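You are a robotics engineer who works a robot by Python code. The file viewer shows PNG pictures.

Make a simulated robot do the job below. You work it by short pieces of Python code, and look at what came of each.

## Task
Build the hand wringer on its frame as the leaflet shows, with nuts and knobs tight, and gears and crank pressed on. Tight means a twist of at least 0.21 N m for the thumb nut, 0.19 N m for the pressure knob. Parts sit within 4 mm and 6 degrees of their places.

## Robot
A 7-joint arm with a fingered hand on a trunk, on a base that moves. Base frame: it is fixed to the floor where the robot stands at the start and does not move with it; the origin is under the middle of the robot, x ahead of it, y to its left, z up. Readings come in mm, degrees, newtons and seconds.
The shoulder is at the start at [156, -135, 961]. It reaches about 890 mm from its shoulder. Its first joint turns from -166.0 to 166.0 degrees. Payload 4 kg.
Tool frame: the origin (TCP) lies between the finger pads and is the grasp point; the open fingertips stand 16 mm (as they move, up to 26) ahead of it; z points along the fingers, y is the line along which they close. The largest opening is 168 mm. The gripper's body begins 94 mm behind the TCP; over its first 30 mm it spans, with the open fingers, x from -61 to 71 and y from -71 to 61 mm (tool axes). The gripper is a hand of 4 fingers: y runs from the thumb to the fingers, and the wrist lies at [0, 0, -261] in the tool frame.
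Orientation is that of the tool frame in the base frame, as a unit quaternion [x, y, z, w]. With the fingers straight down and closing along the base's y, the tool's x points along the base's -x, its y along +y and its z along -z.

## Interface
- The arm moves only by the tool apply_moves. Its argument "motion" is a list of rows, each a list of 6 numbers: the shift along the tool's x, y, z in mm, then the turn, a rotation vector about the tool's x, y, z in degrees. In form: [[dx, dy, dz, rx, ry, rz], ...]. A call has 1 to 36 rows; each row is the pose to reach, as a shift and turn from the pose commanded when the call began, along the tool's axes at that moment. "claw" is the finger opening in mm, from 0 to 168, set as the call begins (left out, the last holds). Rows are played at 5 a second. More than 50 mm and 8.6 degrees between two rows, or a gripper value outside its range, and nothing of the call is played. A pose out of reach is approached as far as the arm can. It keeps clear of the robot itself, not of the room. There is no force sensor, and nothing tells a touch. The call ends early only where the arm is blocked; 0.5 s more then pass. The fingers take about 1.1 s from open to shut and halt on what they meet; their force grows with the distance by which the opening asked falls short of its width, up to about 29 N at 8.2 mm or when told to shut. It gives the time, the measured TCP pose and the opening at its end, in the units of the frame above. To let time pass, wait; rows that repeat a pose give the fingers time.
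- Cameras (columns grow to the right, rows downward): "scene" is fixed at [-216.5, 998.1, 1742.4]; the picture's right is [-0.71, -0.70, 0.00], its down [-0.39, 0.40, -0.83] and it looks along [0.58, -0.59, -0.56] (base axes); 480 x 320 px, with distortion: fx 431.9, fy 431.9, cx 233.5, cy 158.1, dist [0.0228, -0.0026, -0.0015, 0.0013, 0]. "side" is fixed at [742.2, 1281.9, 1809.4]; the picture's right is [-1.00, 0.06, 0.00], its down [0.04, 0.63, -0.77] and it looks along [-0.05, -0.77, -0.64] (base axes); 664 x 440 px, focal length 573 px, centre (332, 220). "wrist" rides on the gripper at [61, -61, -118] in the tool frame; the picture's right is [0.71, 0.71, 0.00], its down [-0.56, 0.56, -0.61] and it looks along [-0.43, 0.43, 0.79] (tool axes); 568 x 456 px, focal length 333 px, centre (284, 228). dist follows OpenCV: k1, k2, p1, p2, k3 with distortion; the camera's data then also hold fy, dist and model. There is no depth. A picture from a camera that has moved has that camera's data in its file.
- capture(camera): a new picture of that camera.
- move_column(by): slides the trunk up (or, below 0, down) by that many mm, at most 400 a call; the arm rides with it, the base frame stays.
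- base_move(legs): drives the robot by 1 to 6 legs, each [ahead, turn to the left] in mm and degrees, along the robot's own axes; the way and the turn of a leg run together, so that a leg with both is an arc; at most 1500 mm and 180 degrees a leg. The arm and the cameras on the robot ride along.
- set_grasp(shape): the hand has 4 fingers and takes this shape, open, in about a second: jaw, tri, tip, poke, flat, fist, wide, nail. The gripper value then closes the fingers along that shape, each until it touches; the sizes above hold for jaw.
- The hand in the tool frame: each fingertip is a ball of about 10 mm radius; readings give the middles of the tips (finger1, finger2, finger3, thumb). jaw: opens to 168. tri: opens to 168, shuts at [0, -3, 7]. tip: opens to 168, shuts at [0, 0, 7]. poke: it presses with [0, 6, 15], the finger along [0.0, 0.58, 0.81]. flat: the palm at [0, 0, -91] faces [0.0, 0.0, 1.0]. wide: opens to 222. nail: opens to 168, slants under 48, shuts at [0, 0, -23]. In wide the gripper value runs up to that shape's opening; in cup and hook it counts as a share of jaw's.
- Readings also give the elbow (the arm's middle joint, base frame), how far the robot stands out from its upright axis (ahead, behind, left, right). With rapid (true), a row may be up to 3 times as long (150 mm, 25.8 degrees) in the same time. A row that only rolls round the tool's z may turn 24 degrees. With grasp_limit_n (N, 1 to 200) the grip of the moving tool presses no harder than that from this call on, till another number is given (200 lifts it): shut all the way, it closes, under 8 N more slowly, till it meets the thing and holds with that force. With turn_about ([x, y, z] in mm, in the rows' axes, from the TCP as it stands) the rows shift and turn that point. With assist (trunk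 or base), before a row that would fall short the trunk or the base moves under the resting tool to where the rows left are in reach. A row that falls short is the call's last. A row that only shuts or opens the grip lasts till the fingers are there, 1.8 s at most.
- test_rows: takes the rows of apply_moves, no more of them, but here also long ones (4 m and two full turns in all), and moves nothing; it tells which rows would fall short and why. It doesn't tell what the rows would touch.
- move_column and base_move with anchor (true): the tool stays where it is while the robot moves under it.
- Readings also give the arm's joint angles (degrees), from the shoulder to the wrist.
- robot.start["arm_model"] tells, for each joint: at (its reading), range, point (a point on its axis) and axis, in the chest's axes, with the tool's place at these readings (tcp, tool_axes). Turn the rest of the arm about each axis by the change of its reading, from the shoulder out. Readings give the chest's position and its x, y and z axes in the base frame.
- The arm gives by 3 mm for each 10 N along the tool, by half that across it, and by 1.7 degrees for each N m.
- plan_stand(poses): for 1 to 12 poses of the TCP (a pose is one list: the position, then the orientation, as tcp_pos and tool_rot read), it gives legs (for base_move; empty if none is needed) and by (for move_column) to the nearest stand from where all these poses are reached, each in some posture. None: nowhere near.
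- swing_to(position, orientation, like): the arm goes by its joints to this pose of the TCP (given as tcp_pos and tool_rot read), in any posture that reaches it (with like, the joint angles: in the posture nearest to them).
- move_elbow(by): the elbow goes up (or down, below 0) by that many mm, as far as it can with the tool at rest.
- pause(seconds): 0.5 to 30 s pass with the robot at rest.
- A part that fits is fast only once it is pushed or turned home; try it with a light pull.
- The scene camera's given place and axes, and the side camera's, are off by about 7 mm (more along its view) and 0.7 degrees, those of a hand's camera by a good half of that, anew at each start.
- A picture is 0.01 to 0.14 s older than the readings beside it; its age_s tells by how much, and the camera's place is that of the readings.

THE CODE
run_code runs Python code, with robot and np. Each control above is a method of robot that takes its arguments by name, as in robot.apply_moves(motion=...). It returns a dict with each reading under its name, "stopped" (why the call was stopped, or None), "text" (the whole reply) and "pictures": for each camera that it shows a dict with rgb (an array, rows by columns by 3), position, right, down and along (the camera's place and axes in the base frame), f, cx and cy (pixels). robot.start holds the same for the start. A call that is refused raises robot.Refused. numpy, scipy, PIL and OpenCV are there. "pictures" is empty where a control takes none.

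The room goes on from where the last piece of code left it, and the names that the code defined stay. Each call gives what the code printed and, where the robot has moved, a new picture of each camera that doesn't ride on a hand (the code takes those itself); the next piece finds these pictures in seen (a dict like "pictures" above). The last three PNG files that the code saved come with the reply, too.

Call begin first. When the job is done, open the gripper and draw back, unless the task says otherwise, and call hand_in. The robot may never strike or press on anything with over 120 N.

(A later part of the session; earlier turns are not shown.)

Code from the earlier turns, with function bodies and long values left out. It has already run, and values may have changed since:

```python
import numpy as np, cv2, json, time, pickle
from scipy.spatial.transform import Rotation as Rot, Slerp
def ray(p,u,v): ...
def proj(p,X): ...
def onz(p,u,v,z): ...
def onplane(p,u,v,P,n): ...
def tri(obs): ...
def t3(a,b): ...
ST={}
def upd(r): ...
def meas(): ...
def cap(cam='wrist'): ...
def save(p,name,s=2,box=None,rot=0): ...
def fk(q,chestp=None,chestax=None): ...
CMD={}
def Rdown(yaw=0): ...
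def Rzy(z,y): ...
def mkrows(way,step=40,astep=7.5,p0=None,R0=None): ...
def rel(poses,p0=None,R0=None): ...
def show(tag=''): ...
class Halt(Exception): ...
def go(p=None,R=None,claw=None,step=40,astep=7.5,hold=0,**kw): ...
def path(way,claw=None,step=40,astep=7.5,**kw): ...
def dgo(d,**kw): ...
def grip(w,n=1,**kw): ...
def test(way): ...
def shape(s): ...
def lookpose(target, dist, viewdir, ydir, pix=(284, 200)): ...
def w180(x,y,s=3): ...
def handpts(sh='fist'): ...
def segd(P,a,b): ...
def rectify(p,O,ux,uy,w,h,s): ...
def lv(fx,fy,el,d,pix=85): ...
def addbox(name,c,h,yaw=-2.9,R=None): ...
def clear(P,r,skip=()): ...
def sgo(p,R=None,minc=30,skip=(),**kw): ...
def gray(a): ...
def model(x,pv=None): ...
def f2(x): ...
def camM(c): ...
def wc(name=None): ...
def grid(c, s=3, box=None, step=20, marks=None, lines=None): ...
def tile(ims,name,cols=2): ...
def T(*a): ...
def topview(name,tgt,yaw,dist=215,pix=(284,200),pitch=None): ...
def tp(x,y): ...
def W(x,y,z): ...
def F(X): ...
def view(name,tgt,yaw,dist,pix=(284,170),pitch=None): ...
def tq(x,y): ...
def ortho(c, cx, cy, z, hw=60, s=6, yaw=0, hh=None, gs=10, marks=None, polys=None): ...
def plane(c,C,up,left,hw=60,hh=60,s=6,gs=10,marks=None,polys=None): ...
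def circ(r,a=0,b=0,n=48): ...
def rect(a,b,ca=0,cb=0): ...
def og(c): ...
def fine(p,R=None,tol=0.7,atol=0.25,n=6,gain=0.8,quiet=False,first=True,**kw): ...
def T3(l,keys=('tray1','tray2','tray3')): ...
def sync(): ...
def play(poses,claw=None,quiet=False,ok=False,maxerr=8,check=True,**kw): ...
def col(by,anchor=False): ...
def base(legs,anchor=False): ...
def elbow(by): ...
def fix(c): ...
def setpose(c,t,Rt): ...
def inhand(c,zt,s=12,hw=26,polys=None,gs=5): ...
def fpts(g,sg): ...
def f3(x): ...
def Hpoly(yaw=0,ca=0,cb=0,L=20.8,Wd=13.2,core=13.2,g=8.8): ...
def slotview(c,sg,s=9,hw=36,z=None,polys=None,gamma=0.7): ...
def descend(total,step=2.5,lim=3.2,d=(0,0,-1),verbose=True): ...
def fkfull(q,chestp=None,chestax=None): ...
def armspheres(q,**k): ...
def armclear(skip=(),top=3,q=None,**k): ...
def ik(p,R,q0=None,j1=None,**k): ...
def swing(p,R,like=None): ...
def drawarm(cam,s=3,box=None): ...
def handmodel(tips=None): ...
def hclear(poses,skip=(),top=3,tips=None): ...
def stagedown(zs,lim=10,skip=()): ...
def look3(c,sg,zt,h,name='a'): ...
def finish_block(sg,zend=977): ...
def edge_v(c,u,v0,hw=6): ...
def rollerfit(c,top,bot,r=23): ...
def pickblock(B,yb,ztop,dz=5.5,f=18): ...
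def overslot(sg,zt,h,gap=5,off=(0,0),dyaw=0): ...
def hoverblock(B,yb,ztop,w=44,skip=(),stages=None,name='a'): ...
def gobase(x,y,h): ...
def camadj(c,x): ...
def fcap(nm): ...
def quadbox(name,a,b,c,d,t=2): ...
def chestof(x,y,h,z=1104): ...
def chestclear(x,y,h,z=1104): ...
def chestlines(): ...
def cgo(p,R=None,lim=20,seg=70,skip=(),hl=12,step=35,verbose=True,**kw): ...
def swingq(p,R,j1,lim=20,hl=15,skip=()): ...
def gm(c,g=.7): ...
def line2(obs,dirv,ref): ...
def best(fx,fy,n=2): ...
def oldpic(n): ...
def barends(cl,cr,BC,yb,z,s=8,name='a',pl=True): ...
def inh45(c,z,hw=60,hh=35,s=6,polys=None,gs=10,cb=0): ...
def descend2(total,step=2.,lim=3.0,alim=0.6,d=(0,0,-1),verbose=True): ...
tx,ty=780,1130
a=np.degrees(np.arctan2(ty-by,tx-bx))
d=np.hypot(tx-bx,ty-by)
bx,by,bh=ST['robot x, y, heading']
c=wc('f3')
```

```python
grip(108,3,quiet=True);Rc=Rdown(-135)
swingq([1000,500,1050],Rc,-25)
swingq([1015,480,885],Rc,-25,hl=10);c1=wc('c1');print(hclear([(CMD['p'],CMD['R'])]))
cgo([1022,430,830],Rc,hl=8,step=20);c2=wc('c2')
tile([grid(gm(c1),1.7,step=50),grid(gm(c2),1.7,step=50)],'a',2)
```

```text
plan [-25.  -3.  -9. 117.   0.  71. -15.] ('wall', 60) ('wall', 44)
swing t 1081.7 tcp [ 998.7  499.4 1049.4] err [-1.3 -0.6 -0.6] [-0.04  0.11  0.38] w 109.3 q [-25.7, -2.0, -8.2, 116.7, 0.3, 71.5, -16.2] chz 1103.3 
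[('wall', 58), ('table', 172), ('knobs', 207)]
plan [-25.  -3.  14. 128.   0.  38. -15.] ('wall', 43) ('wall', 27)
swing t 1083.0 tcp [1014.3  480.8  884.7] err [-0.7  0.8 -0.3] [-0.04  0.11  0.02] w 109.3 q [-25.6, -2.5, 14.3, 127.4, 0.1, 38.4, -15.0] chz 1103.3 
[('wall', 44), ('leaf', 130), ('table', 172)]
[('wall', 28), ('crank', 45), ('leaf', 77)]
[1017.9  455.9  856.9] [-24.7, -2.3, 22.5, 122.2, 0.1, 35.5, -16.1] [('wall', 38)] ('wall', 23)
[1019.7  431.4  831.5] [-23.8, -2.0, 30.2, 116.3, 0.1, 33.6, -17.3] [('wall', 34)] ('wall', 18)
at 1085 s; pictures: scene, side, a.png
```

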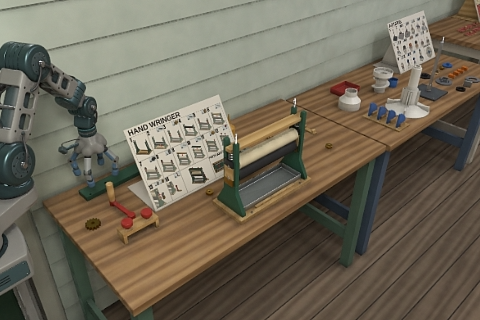

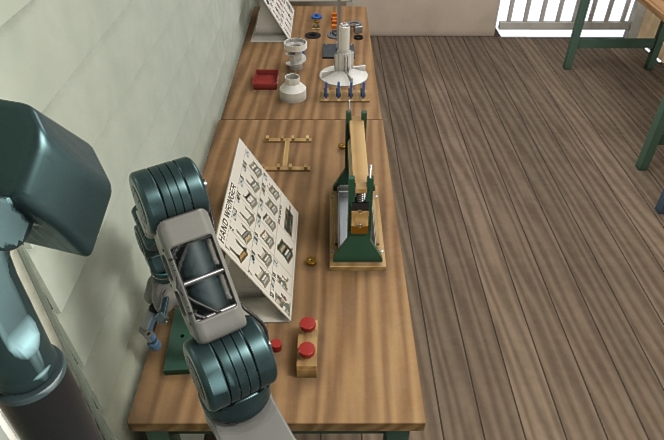

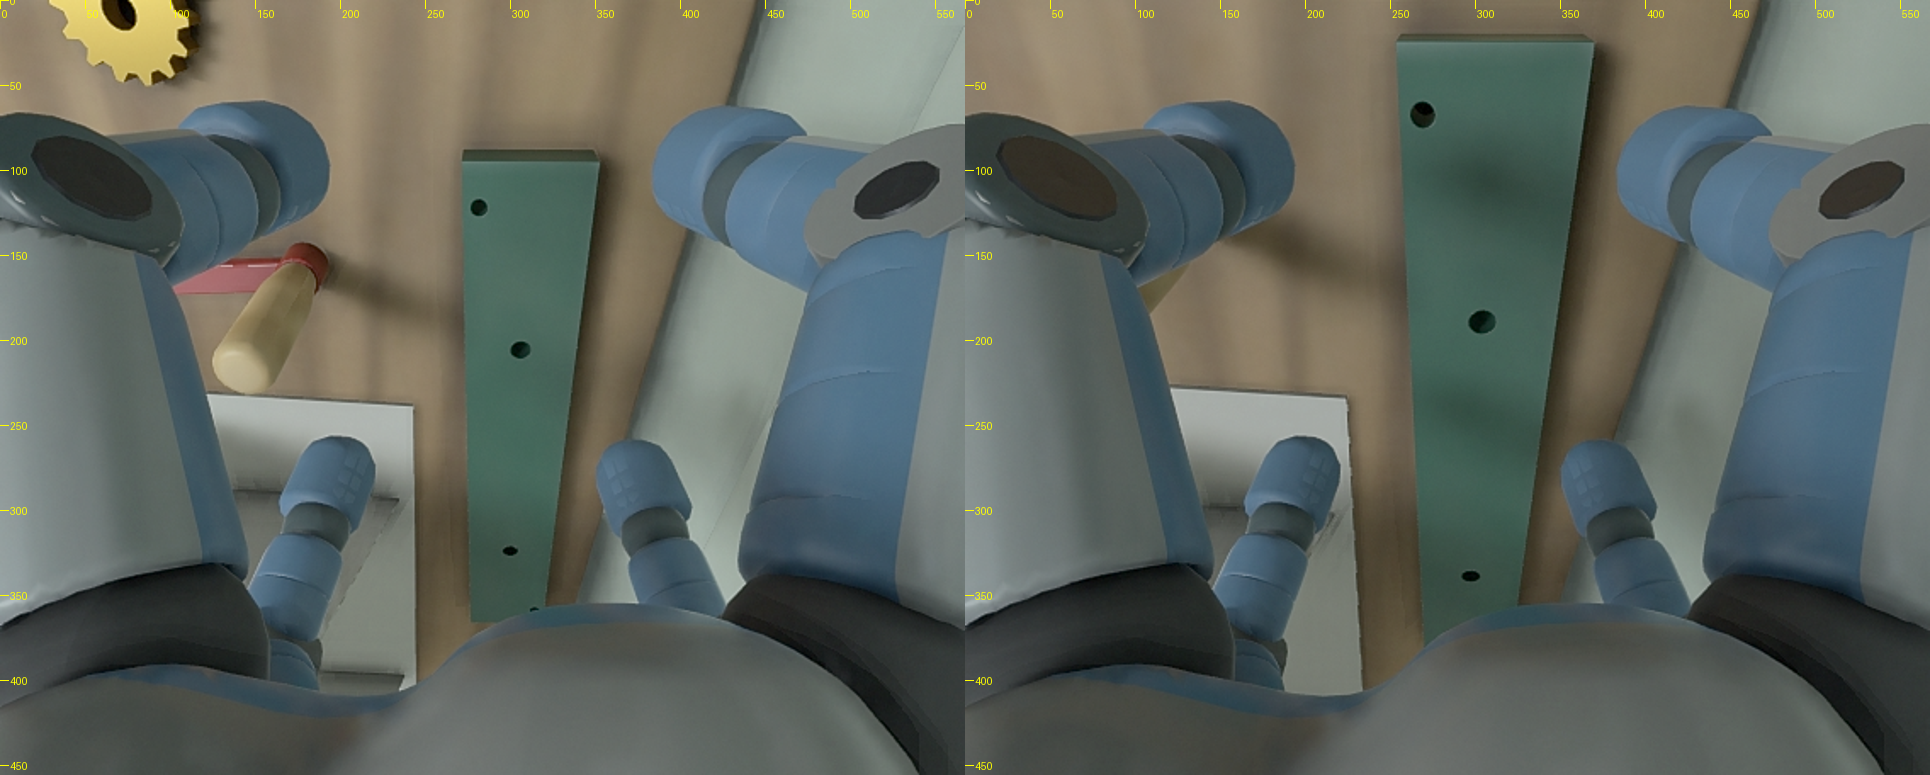

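```python
cgo([1024,325,835],Rc,hl=8,step=20,seg=40);c3=wc('c3')
def blob(c,u,v,r=9,th=0.5):
    g=c['rgb'].astype(float)[...,1];u0,v0=int(round(u)),int(round(v));p=g[v0-r:v0+r+1,u0-r:u0+r+1]
    bg=np.median(np.r_[p[0],p[-1],p[:,0],p[:,-1]]);w=np.clip((bg*0.88-p)/(bg*0.25),0,1)
    yy,xx=np.mgrid[-r:r+1,-r:r+1];return u0+.5+(w*xx).sum()/w.sum(),v0+.5+(w*yy).sum()/w.sum(),w.sum()
k=1.7
H={'sL':[(c1,479/k,207/k),(c2,457/k,114/k)],'kL':[(c1,520/k,349/k),(c2,517/k,322/k)],'kR':[(c1,510/k,551/k),(c2,505/k,576/k)]}
for n,o in H.items():
    oo=[(c,*blob(c,u,v,10)[:2]) for c,u,v in o];print(n,tri(oo),[onz(*x,757) for x in oo])
tile([grid(gm(c3),1.7,step=50)],'a',2)
```

```text
[1019.7  396.1  830.8] [-22.3, -1.6, 35.0, 107.1, 0.1, 38.1, -19.2] [('wall', 32)] ('wall', 15)
[1021.5  358.6  834. ] [-21.1, -1.2, 40.2, 97.1, 0.1, 42.9, -20.8] [('wall', 29)] ('wall', 12)
[1021.3  324.4  834.5] [-20.2, -0.9, 45.8, 86.2, 0.1, 48.1, -22.1] [('wall', 24)] ('wall', 9)
sL (array([1009.52,  473.37,  753.56]), [0.1, 0.1]) [array([1009.48,  474.61,  757.  ]), array([1009.8 ,  474.13,  757.  ])]
kL (array([1031.87,  395.32,  750.52]), [0.26, 0.26]) [array([1031.15,  399.65,  757.  ]), array([1031.72,  399.26,  757.  ])]
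kR (array([1032.19,  230.99,  758.36]), [0.43, 0.43]) [array([1031.86,  229.24,  757.  ]), array([1032.72,  228.87,  757.  ])]
at 1087 s; pictures: scene, side, a.png
```

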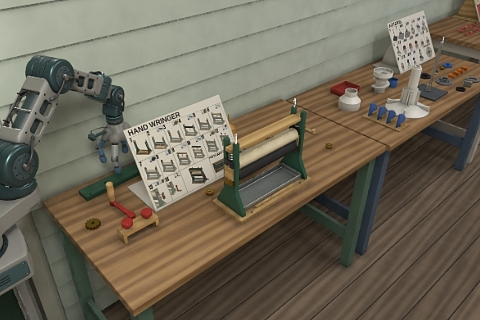

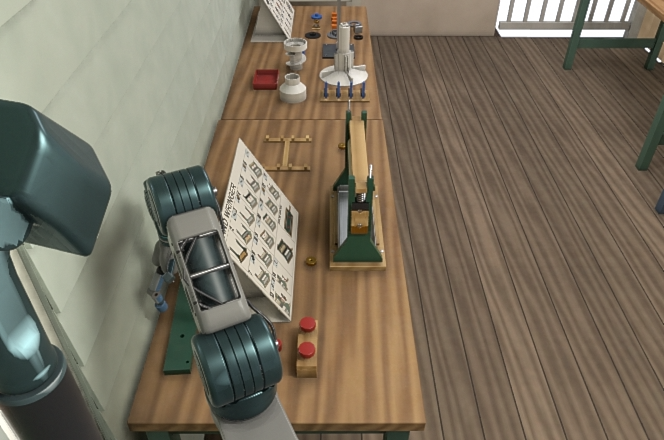

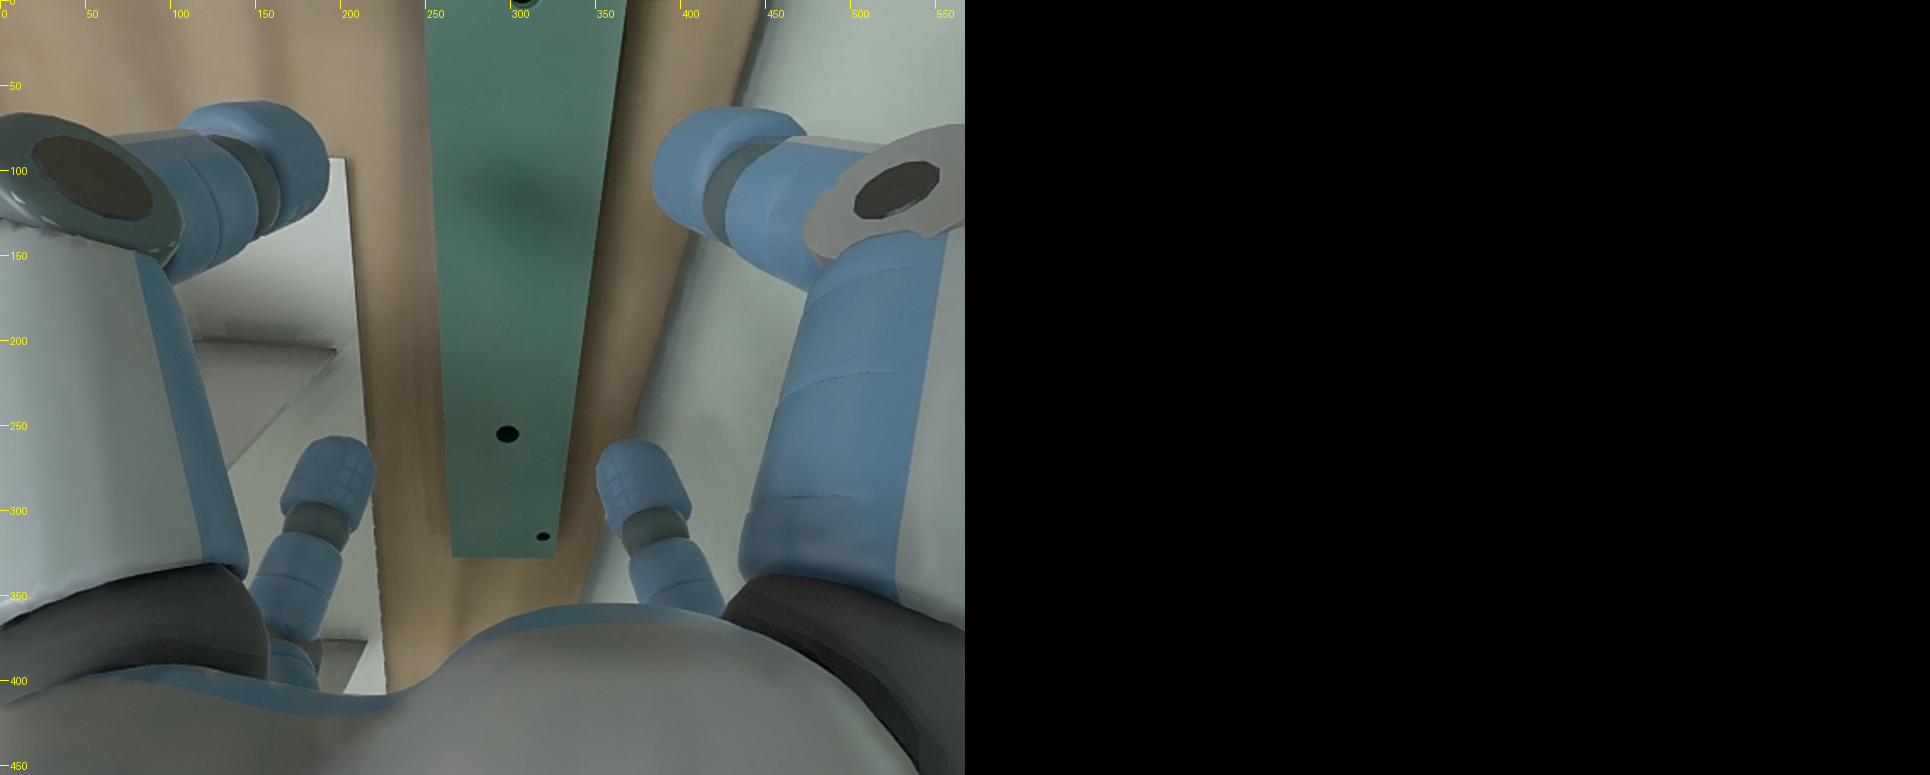

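```python
print(CMD['p']);sync();print(CMD['p'],meas()[0],(meas()[1]*CMD['R'].inv()).as_rotvec(degrees=True),(CMD['R']*Rc.inv()).as_rotvec(degrees=True),ST['fingertips'])
H={'sL':[(c1,479/k,207/k),(c2,457/k,114/k)],'kL':[(c1,520/k,349/k),(c2,517/k,322/k)],'kR':[(c1,510/k,551/k),(c2,505/k,576/k),(c3,507/k,434/k)],'sR':[(c3,543/k,536/k)]}
for n,o in H.items():
    oo=[(c,*blob(c,u,v,10 if n!='sR' else 6)[:2]) for c,u,v in o];print(n,tri(oo) if len(oo)>1 else '',[onz(*x,756) for x in oo])
for u,v in [(452,557),(554,558)]: print(onz(c3,u/k,v/k,756))
for u,v in [(432,41),(630,42)]: print(onz(c2,u/k,v/k,756))
for u,v in [(435,34),(626,35)]: print('bottom',onz(c2,u/k,v/k,737.7))
for u,v in [(462,161),(600,162)]: print(onz(c1,u/k,v/k,756))
for u,v in [(463,149),(596,150)]: print('bottom',onz(c1,u/k,v/k,737.7))
tile([ortho(gm(c2),1009.6,474,756,15,16,0,15,gs=5,polys=[circ(4.2)]),ortho(gm(c2),1031.5,399,756,15,16,0,15,gs=5,polys=[circ(5)]),ortho(gm(c3),1032,229,756,15,16,0,15,gs=5,polys=[circ(5)]),ortho(gm(c3),1053.5,154,756,15,16,0,15,gs=5,polys=[circ(4.2)])],'a',4)
```

```text
[1024.  325.  835.]
[1024.    324.88  835.  ] [1021.3  324.4  834.5] [0.   0.   0.02] [0.   0.   0.01] [[63.8, 0.1, 7.1], [0.5, 62.8, 7.2], [-63.4, -0.3, 6.9], [0.1, -63.8, 7.0]]
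sL (array([1009.52,  473.37,  753.56]), [0.1, 0.1]) [array([1009.46,  474.24,  756.  ]), array([1009.75,  473.92,  756.  ])]
kL (array([1031.87,  395.32,  750.52]), [0.26, 0.26]) [array([1031.22,  398.98,  756.  ]), array([1031.78,  398.66,  756.  ])]
kR (array([1032.26,  231.88,  758.97]), [0.54, 0.33, 0.21]) [array([1031.94,  227.87,  756.  ]), array([1032.78,  227.38,  756.  ]), array([1032.63,  229.17,  756.  ])]
sR  [array([1054.79,  153.82,  756.  ])]
[1003.93  134.44  756.  ]
[1061.97  134.72  756.  ]
[1002.56  493.79  756.  ]
[1060.44  494.02  756.  ]
bottom [1001.99  493.69  737.7 ]
bottom [1062.73  493.91  737.7 ]
[1002.18  494.08  756.  ]
[1060.    494.19  756.  ]
bottom [1001.85  494.    737.7 ]
bottom [1060.99  494.09  737.7 ]
at 1087 s; pictures: scene, side, a.png
```

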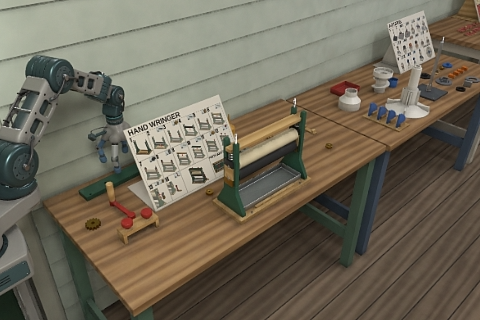

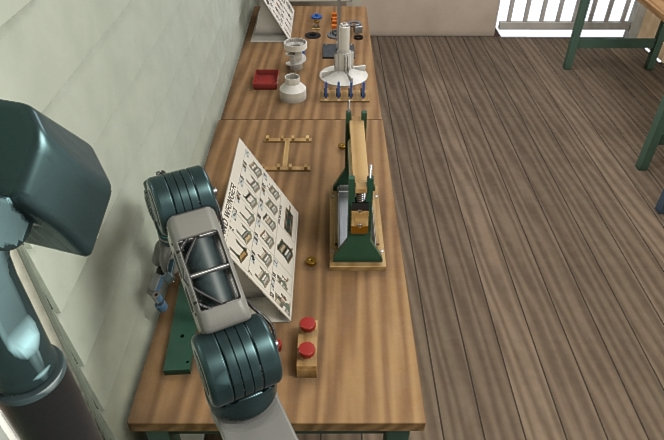

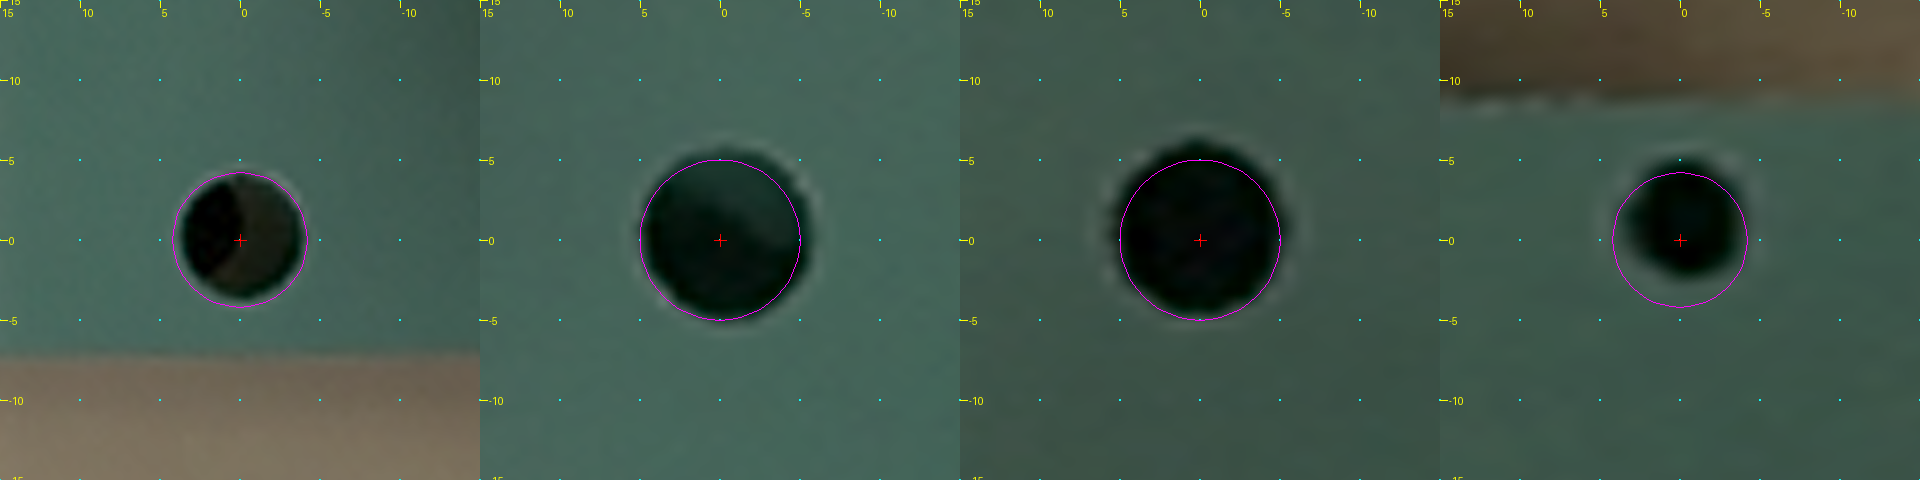

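```python
CC=np.array([1032.15,314.0,756.]);yc=0.33;Rc=Rdown(yc-135)
grip(98,3,quiet=True)
cgo([1029,440,830],Rc,hl=5,step=20,seg=60)
go([1031,440,775],Rc,step=10,hold=1);print(hclear([([1031,440,758],Rc)],top=4),armclear())
go([1031,440,758],Rc,step=4,hold=1)
c=wc('c4');print(ST['fingertips'])
tile([grid(gm(c),1.7,step=50)],'a',2)
```

```text
[1025.3  380.4  832.6] [-21.9, -2.1, 37.0, 103.2, 0.2, 39.7, -19.2] [('wall', 26)] ('wall', 10)
[1027.9  438.6  829.6] [-24.1, -3.5, 29.9, 117.4, 0.2, 32.5, -16.1] [('wall', 27)] ('wall', 10)
 t 1092.2 tcp [1030.9  440.7  774.1] err [-0.1  0.7 -0.9] [-0.15  0.06  0.1 ] w 98.1 q [-24.2, -3.7, 39.8, 115.6, 0.1, 24.6, -15.7] chz 1103.3 
[('table', 2), ('wall', 9), ('leaffoot', 45), ('crank', 47)] [('wall', 25), ('leaf', 80), ('crank', 117)]
 t 1093.5 tcp [1030.3  441.2  757.5] err [-0.7  1.2 -0.5] [-0.04  0.11  0.1 ] w 98.1 q [-24.1, -3.7, 43.0, 114.6, 0.1, 22.4, -15.8] chz 1103.3 
[[58.6, -0.2, 7.4], [0.7, 57.8, 5.6], [-58.7, 0.1, 7.5], [-0.1, -58.7, 6.5]]
at 1094 s; pictures: scene, side, a.png
```

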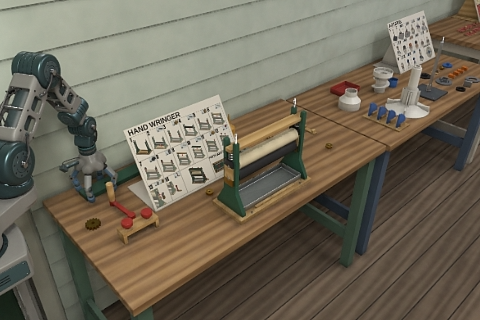

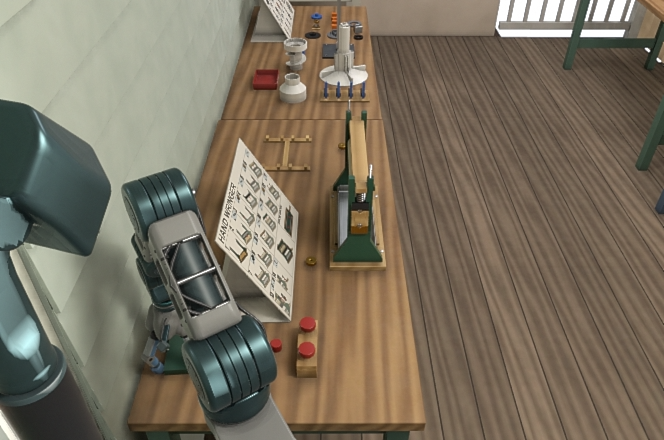

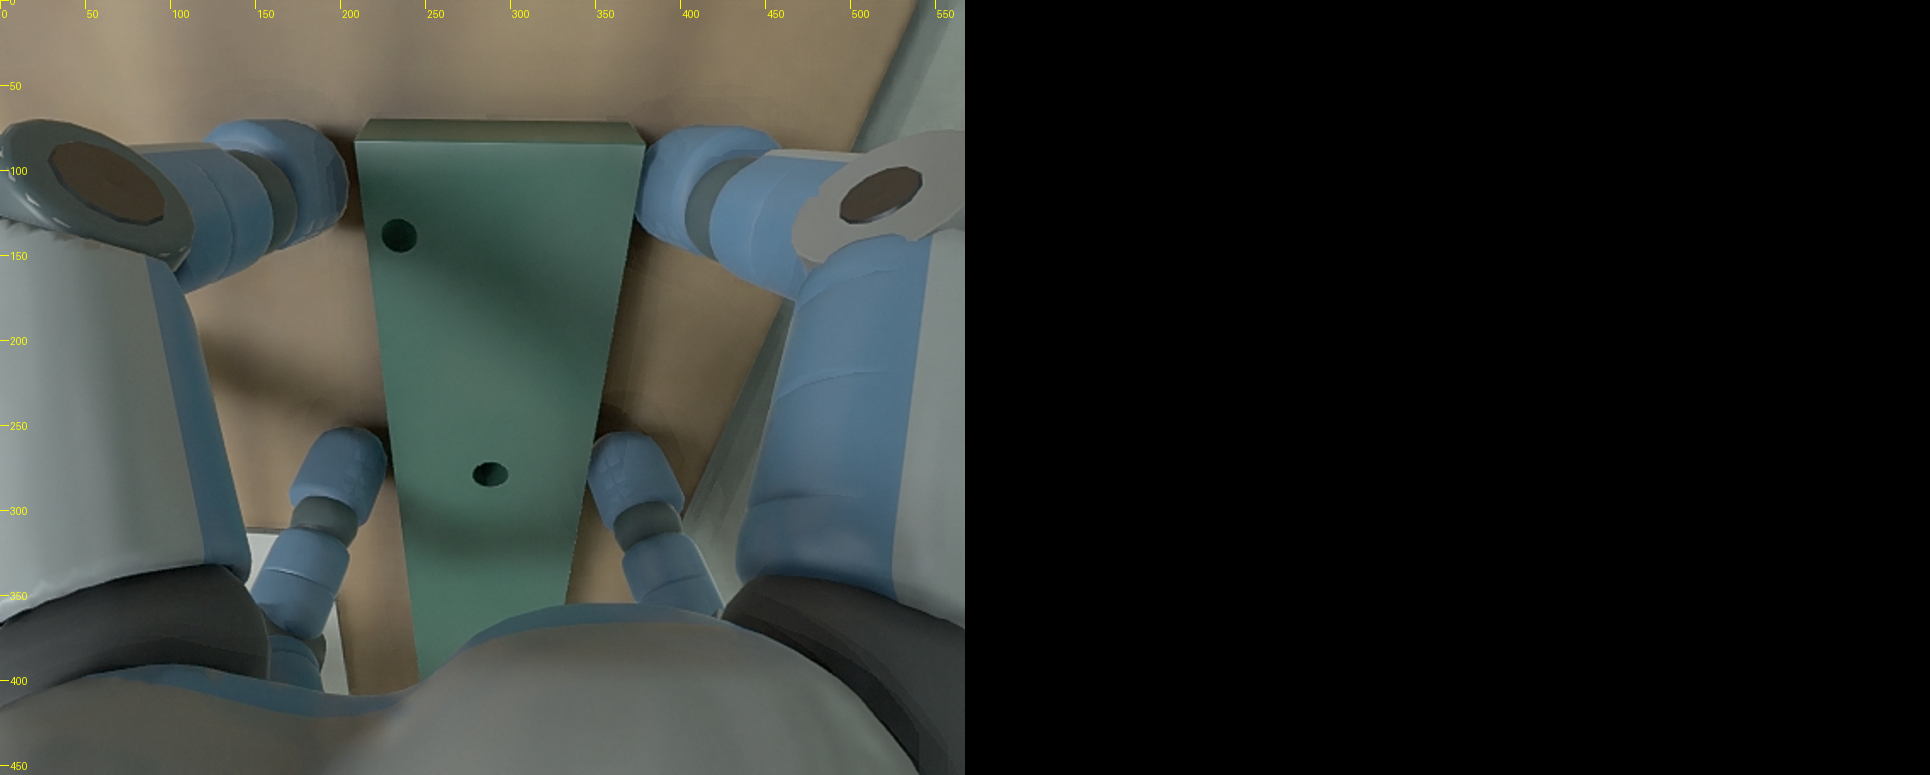

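```python
grip(0,3,grasp_limit_n=18,quiet=True);print(ST['grip_width'],ST['fingertips'])
print(test([(CMD['p']+[-12,90,1],Rc)])[:100])
dgo([-12,90,1],step=6,hold=1)
grip(104,4,quiet=True)
dgo([0,0,45],step=10,quiet=True);c1=wc('c5')
cgo([1019,470,810],Rc,hl=5,step=15);c2=wc('c6')
cgo([1019,404,800],Rc,hl=5,step=15);c3=wc('c7')
tile([grid(gm(c2),1.7,step=50),grid(gm(c3),1.7,step=50)],'a',2)
```

```text
81.5 [[52.0, 0.1, 6.0], [-0.3, 52.1, 5.4], [-49.1, -0.3, 6.4], [0.2, -47.7, 6.0]]
every row is in reach
fingertips at the last pose, as now bent (base frame): [[1056.0, 567.0, 753.0]
 t 1099.8 tcp [1019.7  529.1  758.2] err [ 0.7 -0.9 -0.8] [0.11 0.04 0.06] w 81.2 q [-27.5, -5.7, 35.4, 134.7, 0.0, 10.0, -10.4] chz 1103.3 
[1018.6  468.6  810.8] [-23.8, -4.8, 29.7, 124.7, 0.1, 25.7, -15.0] [('wall', 39)] ('wall', 23)
[1017.8  403.3  800. ] [-21.1, -3.7, 39.0, 108.9, 0.1, 32.3, -18.9] [('wall', 34)] ('wall', 19)
at 1106 s; pictures: scene, side, a.png
```

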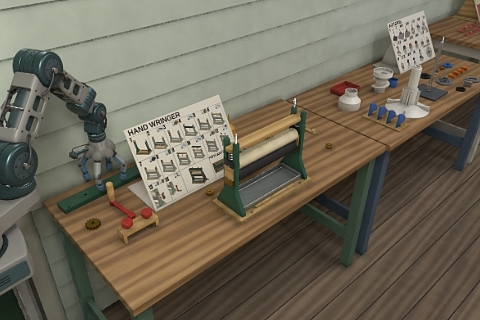

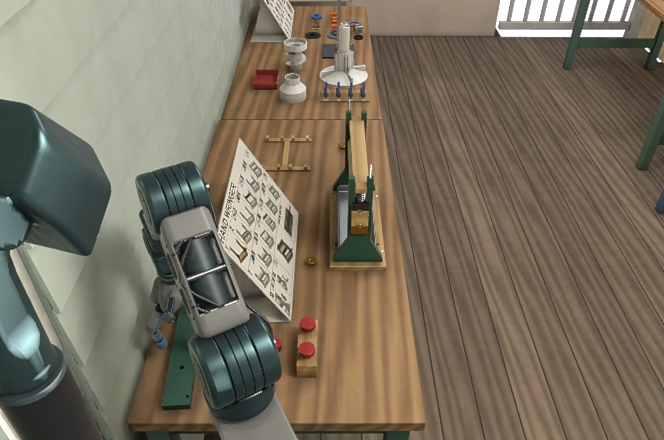

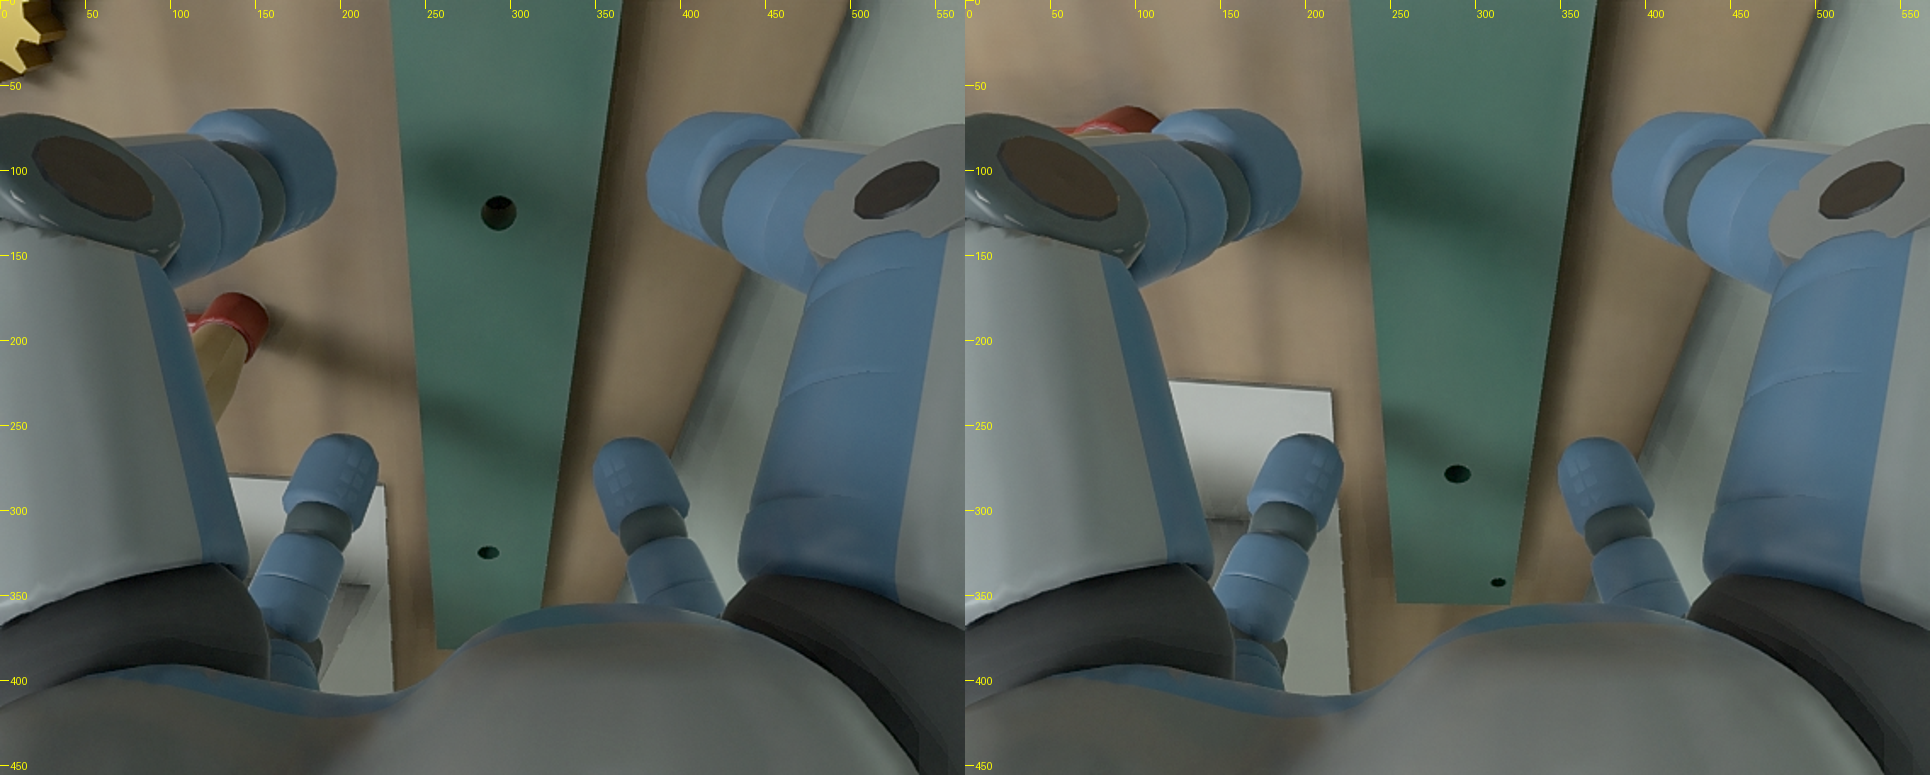

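```python
def hole(c,X,r=11):
    u,v=proj(c,np.array(X,float));u,v,a=blob(c,u,v,r);u,v,a=blob(c,u,v,r);return u,v
for c,nm,X,r in [(c1,'sL',[997.6,564,756],12),(c1,'kL',[1019.6,488.8,756],11),(c2,'kL',[1019.6,488.8,756],14),(c2,'kR',[1020.6,319,756],9),(c3,'kR',[1020.6,319,756],11),(c3,'sR',[1042,244,756],7)]:
    u,v=hole(c,X,r);print(nm,round(u,1),round(v,1),onz(c,u,v,756),c['tcp'])
def edges(c,C,yaw,z,ss,hw=29.15):
    # side edges of the cap in a top view, at stations ss along it
    Rz=Rot.from_euler('z',yaw,degrees=True);out=[]
    for s in ss:
        o=[]
        for sg in (-1,1):
            xs=sg*hw+np.linspace(-4,4,81);acc=0
            for ds in np.linspace(-3,3,7):
                X=np.array([*C[:2],z])+Rz.apply(np.c_[xs,np.full(81,s+ds),np.zeros(81)]);uv=(proj(c,X)-0.5).astype(np.float32)
                p=cv2.remap(c['rgb'].astype(np.float32),uv[None,:,0],uv[None,:,1],cv2.INTER_LINEAR)[0];acc=acc+(p[:,1]-p[:,0])/(p[:,1]+p[:,0]+5)
            g=np.abs(np.gradient(acc));g=np.clip(g-g.max()*0.4,0,None);o.append((g*xs).sum()/g.sum())
        out.append((s,round(o[0],2),round(o[1],2),round((o[0]+o[1])/2,2)))
    return out
print(edges(c3,[1020,404],0,756,[60,30,0,-40,-80,-120,-160]))
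print(edges(c2,[1020,404],0,756,[130,100,60,0,-60,-120]))
```

```text
sL 248.8 98.6 [998.99 563.29 756.  ] [1018.4   529.39  805.65]
kL 289.5 223.0 [1020.62  487.56  756.  ] [1018.4   529.39  805.65]
kL 293.4 125.0 [1021.15  487.82  756.  ] [1018.37  468.27  810.12]
kR 287.5 325.2 [1021.49  315.74  756.  ] [1018.37  468.27  810.12]
kR 289.9 278.9 [1021.43  316.76  756.  ] [1017.94  403.05  800.29]
sR 313.8 342.8 [1043.24  240.52  756.  ] [1017.94  403.05  800.29]
[(60, np.float64(-27.77), np.float64(31.12), np.float64(1.68)), (30, np.float64(-27.51), np.float64(31.25), np.float64(1.87)), (0, np.float64(-27.66), np.float64(31.3), np.float64(1.82)), (-40, np.float64(-27.69), np.float64(31.45), np.float64(1.88)), (-80, np.float64(-27.48), np.float64(31.4), np.float64(1.96)), (-120, np.float64(-27.98), np.float64(31.23), np.float64(1.63)), (-160, np.float64(-27.5), np.float64(27.84), np.float64(0.17))]
[(130, np.float64(-27.83), np.float64(31.11), np.float64(1.64)), (100, np.float64(-27.62), np.float64(31.21), np.float64(1.8)), (60, np.float64(-27.61), np.float64(31.33), np.float64(1.86)), (0, np.float64(-27.32), np.float64(31.59), np.float64(2.13)), (-60, np.float64(-27.67), np.float64(31.65), np.float64(1.99)), (-120, np.float64(-27.79), np.float64(31.69), np.float64(1.95))]
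at 1106 s; pictures: none, as the robot has not moved
```

```python
CC=np.array([1021.7,403.6,757.7]);yc=0.05;Rc=Rdown(yc-135)
go([*CC[:2],780],Rc,step=10,quiet=True);go([*CC[:2],757.5],Rc,step=4,hold=1)
c4=wc('c8')
grip(0,3,grasp_limit_n=25,quiet=True);print(ST['grip_width'],ST['fingertips'])
c5=wc('c9');zt=(c5['tcp'][2]+c4['tcp'][2]+CMD['p'][2])/3-757.7;print(zt)
dgo([0,0,24],step=4,hold=1);print(ST['fingertips'])
c6=wc('c10')
def inhandcam(c): return setpose(c,np.zeros(3),Rdown(-135))
def capinhand(c,zt,pr=True):
    h=inhandcam(c);u,v=hole(h,[0,-85,-zt],12);X=onz(h,u,v,-zt)
    e=edges(h,[0,0],0,-zt,[70,60,-10,0,10,-75,-90])
    print('kR px',round(u,2),round(v,2),X,[(s,float(b-a).__round__(1),float(m)) for s,a,b,m in e])
for c in (c4,c5,c6): print(c['tcp']);capinhand(c,zt)
tile([grid(gm(c5),1.7,step=50),grid(gm(c6),1.7,step=50)],'a',2)
```

```text
t 1108.8 tcp [1022.   403.9  756.1] err [ 0.3  0.3 -1.4] [-0.15  0.06  0.38] w 104.5 q [-21.3, -3.8, 46.5, 106.7, 0.1, 26.8, -18.5] chz 1103.3 
82.1 [[50.3, -0.7, 6.9], [-0.4, 49.2, 6.3], [-50.4, 0.0, 6.4], [-0.6, -48.8, 6.4]]
-0.9490241592956181
 t 1112.1 tcp [1020.6  401.   782.1] err [-1.1 -2.6  0.6] [0.06 0.15 0.23] w 82.3 q [-21.2, -4.0, 42.2, 107.7, 0.1, 30.1, -18.5] chz 1102.2 
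[[50.3, -0.7, 6.9], [-0.4, 49.2, 6.3], [-50.4, 0.0, 6.4], [-0.6, -48.8, 6.4]]
[1020.84  403.57  756.49]
kR px 283.96 331.49 [ -0.67 -82.81   0.95] [(70, 57.8, 0.65), (60, 57.8, 0.59), (-10, 57.7, 0.37), (0, 57.6, 0.37), (10, 57.7, 0.38), (-75, 57.0, -0.27), (-90, 57.5, -0.26)]
[1020.53  403.69  756.26]
kR px 284.11 329.89 [ -0.59 -81.26   0.95] [(70, 57.9, 0.92), (60, 57.9, 0.89), (-10, 57.8, 0.54), (0, 57.8, 0.66), (10, 57.9, 0.68), (-75, 57.3, 0.12), (-90, 57.6, -0.03)]
[1020.7   401.61  781.66]
kR px 284.55 329.46 [ -0.34 -80.84   0.95] [(70, 57.7, 0.89), (60, 57.7, 0.86), (-10, 57.3, 0.5), (0, 57.2, 0.44), (10, 57.2, 0.49), (-75, 57.0, -0.1), (-90, 57.4, -0.21)]
at 1112 s; pictures: scene, side, a.png
```

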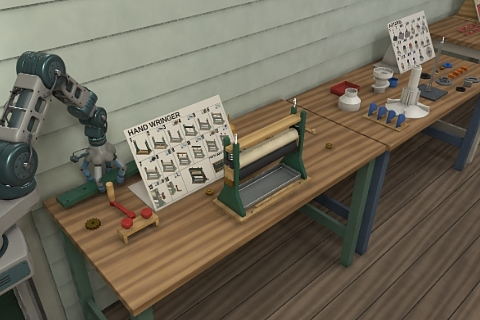

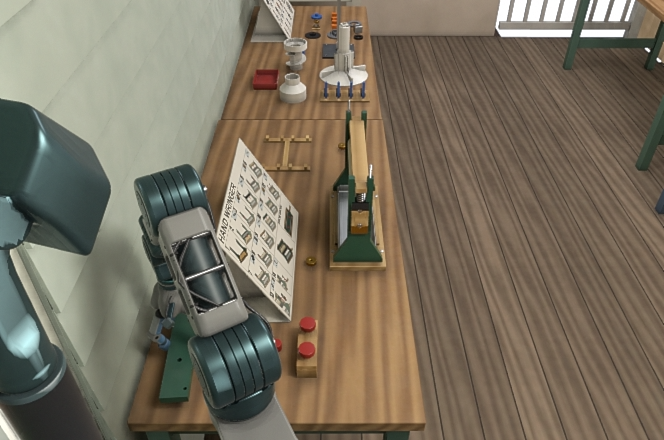

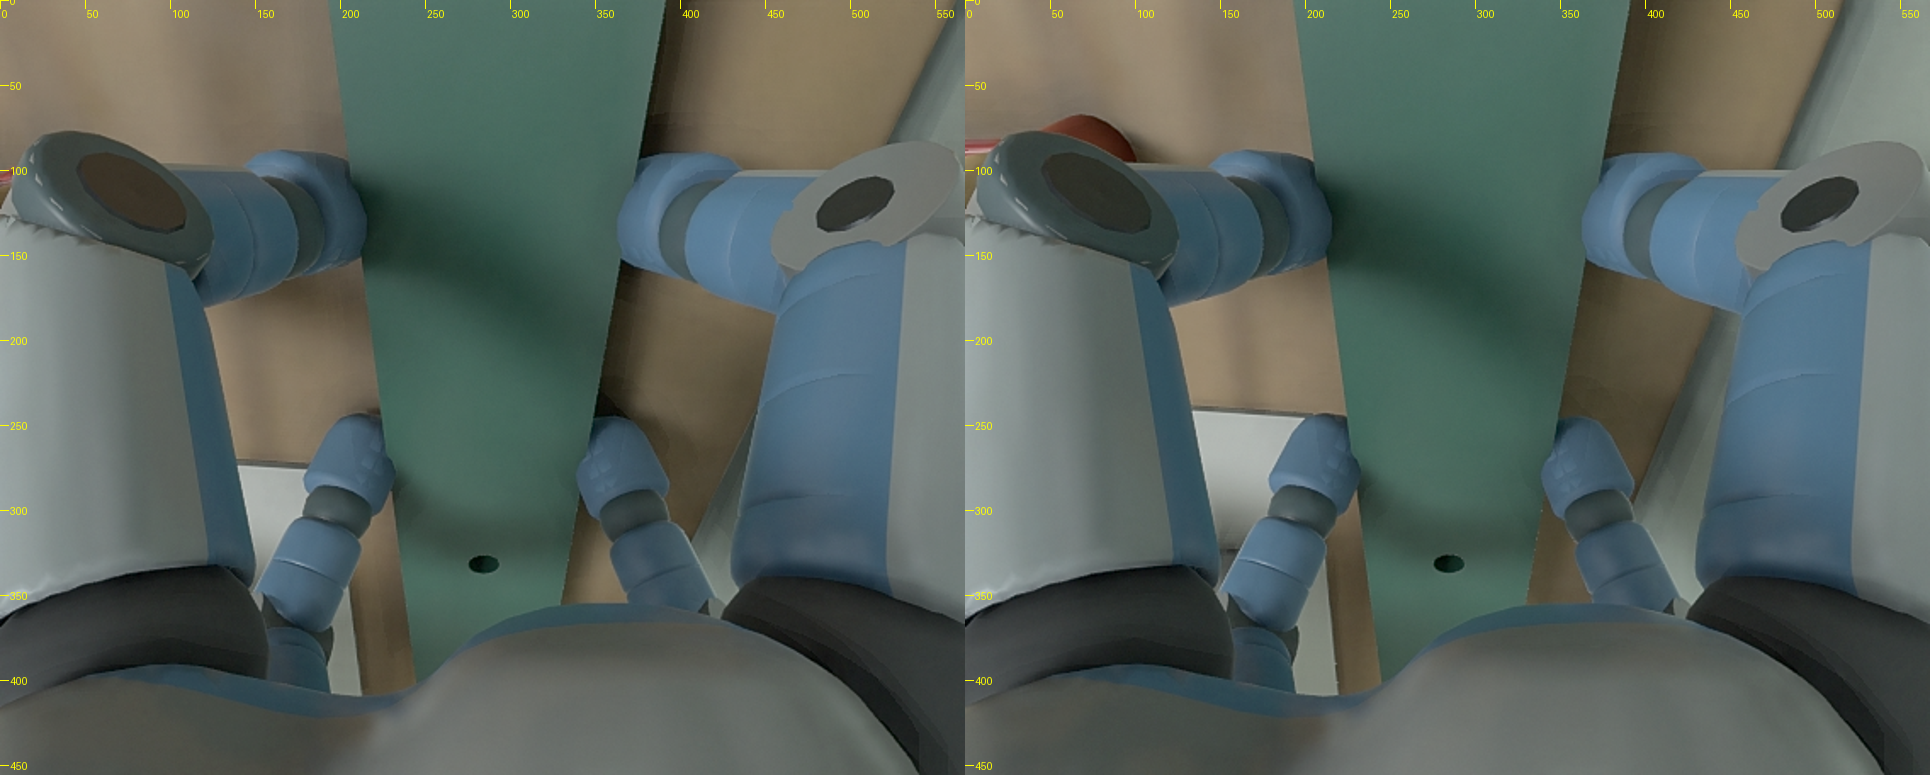

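```python
cgo([1017,410,1060],Rc,hl=10,step=20,verbose=False)
cgo([1000,440,1100],Rc,hl=10,step=20,verbose=False)
cgo([790,470,1105],Rc,hl=10,step=25,verbose=False)
c=wc('c11');capinhand(c,zt);print(ST['joint angles'],ST['fingertips'])
bx,by,bh=ST['robot x, y, heading']
base([[-180,0]]);print(ST['stopped'])
```

```text
kR px 284.84 331.59 [ -0.15 -82.89   0.95] [(70, 57.0, 0.55), (60, 57.1, 0.58), (-10, 57.1, 0.02), (0, 56.8, 0.22), (10, 56.8, 0.29), (-75, 57.0, -0.32), (-90, 56.8, -0.16)]
[0.8, 0.7, -15.4, 112.3, 0.5, 83.1, -45.1] [[50.3, -0.7, 6.9], [-0.4, 49.2, 6.3], [-50.4, 0.0, 6.4], [-0.6, -48.8, 6.4]]
base t 1125.3 tcp [ 785.8  651.1 1104.7] err [-0.2 -0.9 -0.3] [ 0.04  0.16 -0.03] w 81.9 q [0.7, 0.5, -15.3, 112.3, 1.0, 83.1, -45.3] chz 1101.5 
[776.7, 1128.0, -87.8]
None
at 1125 s; pictures: scene, side
```

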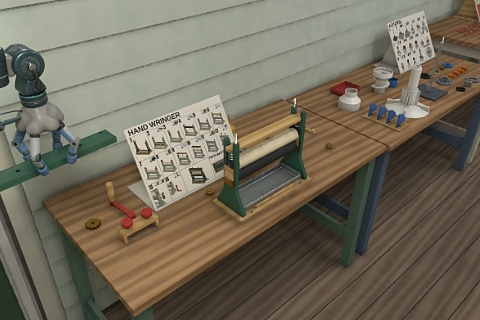

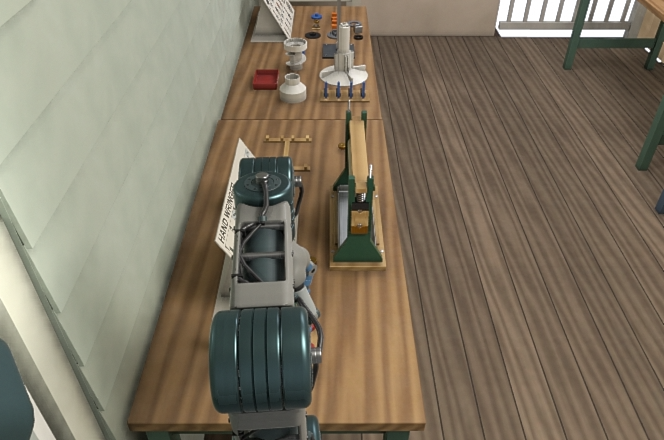

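```python
J,A,t,TR=fkfull(ST['joint angles']);print(J[2],CMD['p']+[0,180,-10])
c=wc('c12');capinhand(c,zt)
dgo([0,-60,0],step=20,quiet=True)
go(CMD['p'],Rdown(-135-90),astep=6)
c2=wc('c13');capinhand(c2,zt);print(ST['fingertips'])
tile([grid(gm(c),1.7,step=50),grid(gm(c2),1.7,step=50)],'a',2)
```

```text
[ 784.41  905.55 1101.46] [ 786.  832. 1095.]
kR px 285.05 329.54 [ -0.05 -80.91   0.95] [(70, 57.9, 0.54), (60, 57.3, 0.7), (-10, 56.7, 0.27), (0, 56.8, 0.3), (10, 56.9, 0.35), (-75, 57.3, -0.4), (-90, 57.6, -0.62)]
 t 1131.0 tcp [ 785.7  591.9 1105.3] err [-0.3 -0.1  0.3] [ 0.17 -0.19  0.18] w 81.5 q [-11.7, 20.0, -1.3, 98.2, -0.4, 83.1, 38.9] chz 1101.5 
kR px 284.95 331.71 [ -0.09 -83.01   0.95] [(70, 57.3, 0.18), (60, 57.1, 0.43), (-10, 56.9, 0.39), (0, 56.7, 0.33), (10, 56.8, 0.24), (-75, 57.6, -0.04), (-90, 57.8, -0.18)]
[[50.3, -0.7, 6.9], [-0.4, 49.2, 6.3], [-50.4, 0.0, 6.4], [-0.6, -48.8, 6.4]]
at 1131 s; pictures: scene, side, a.png
```

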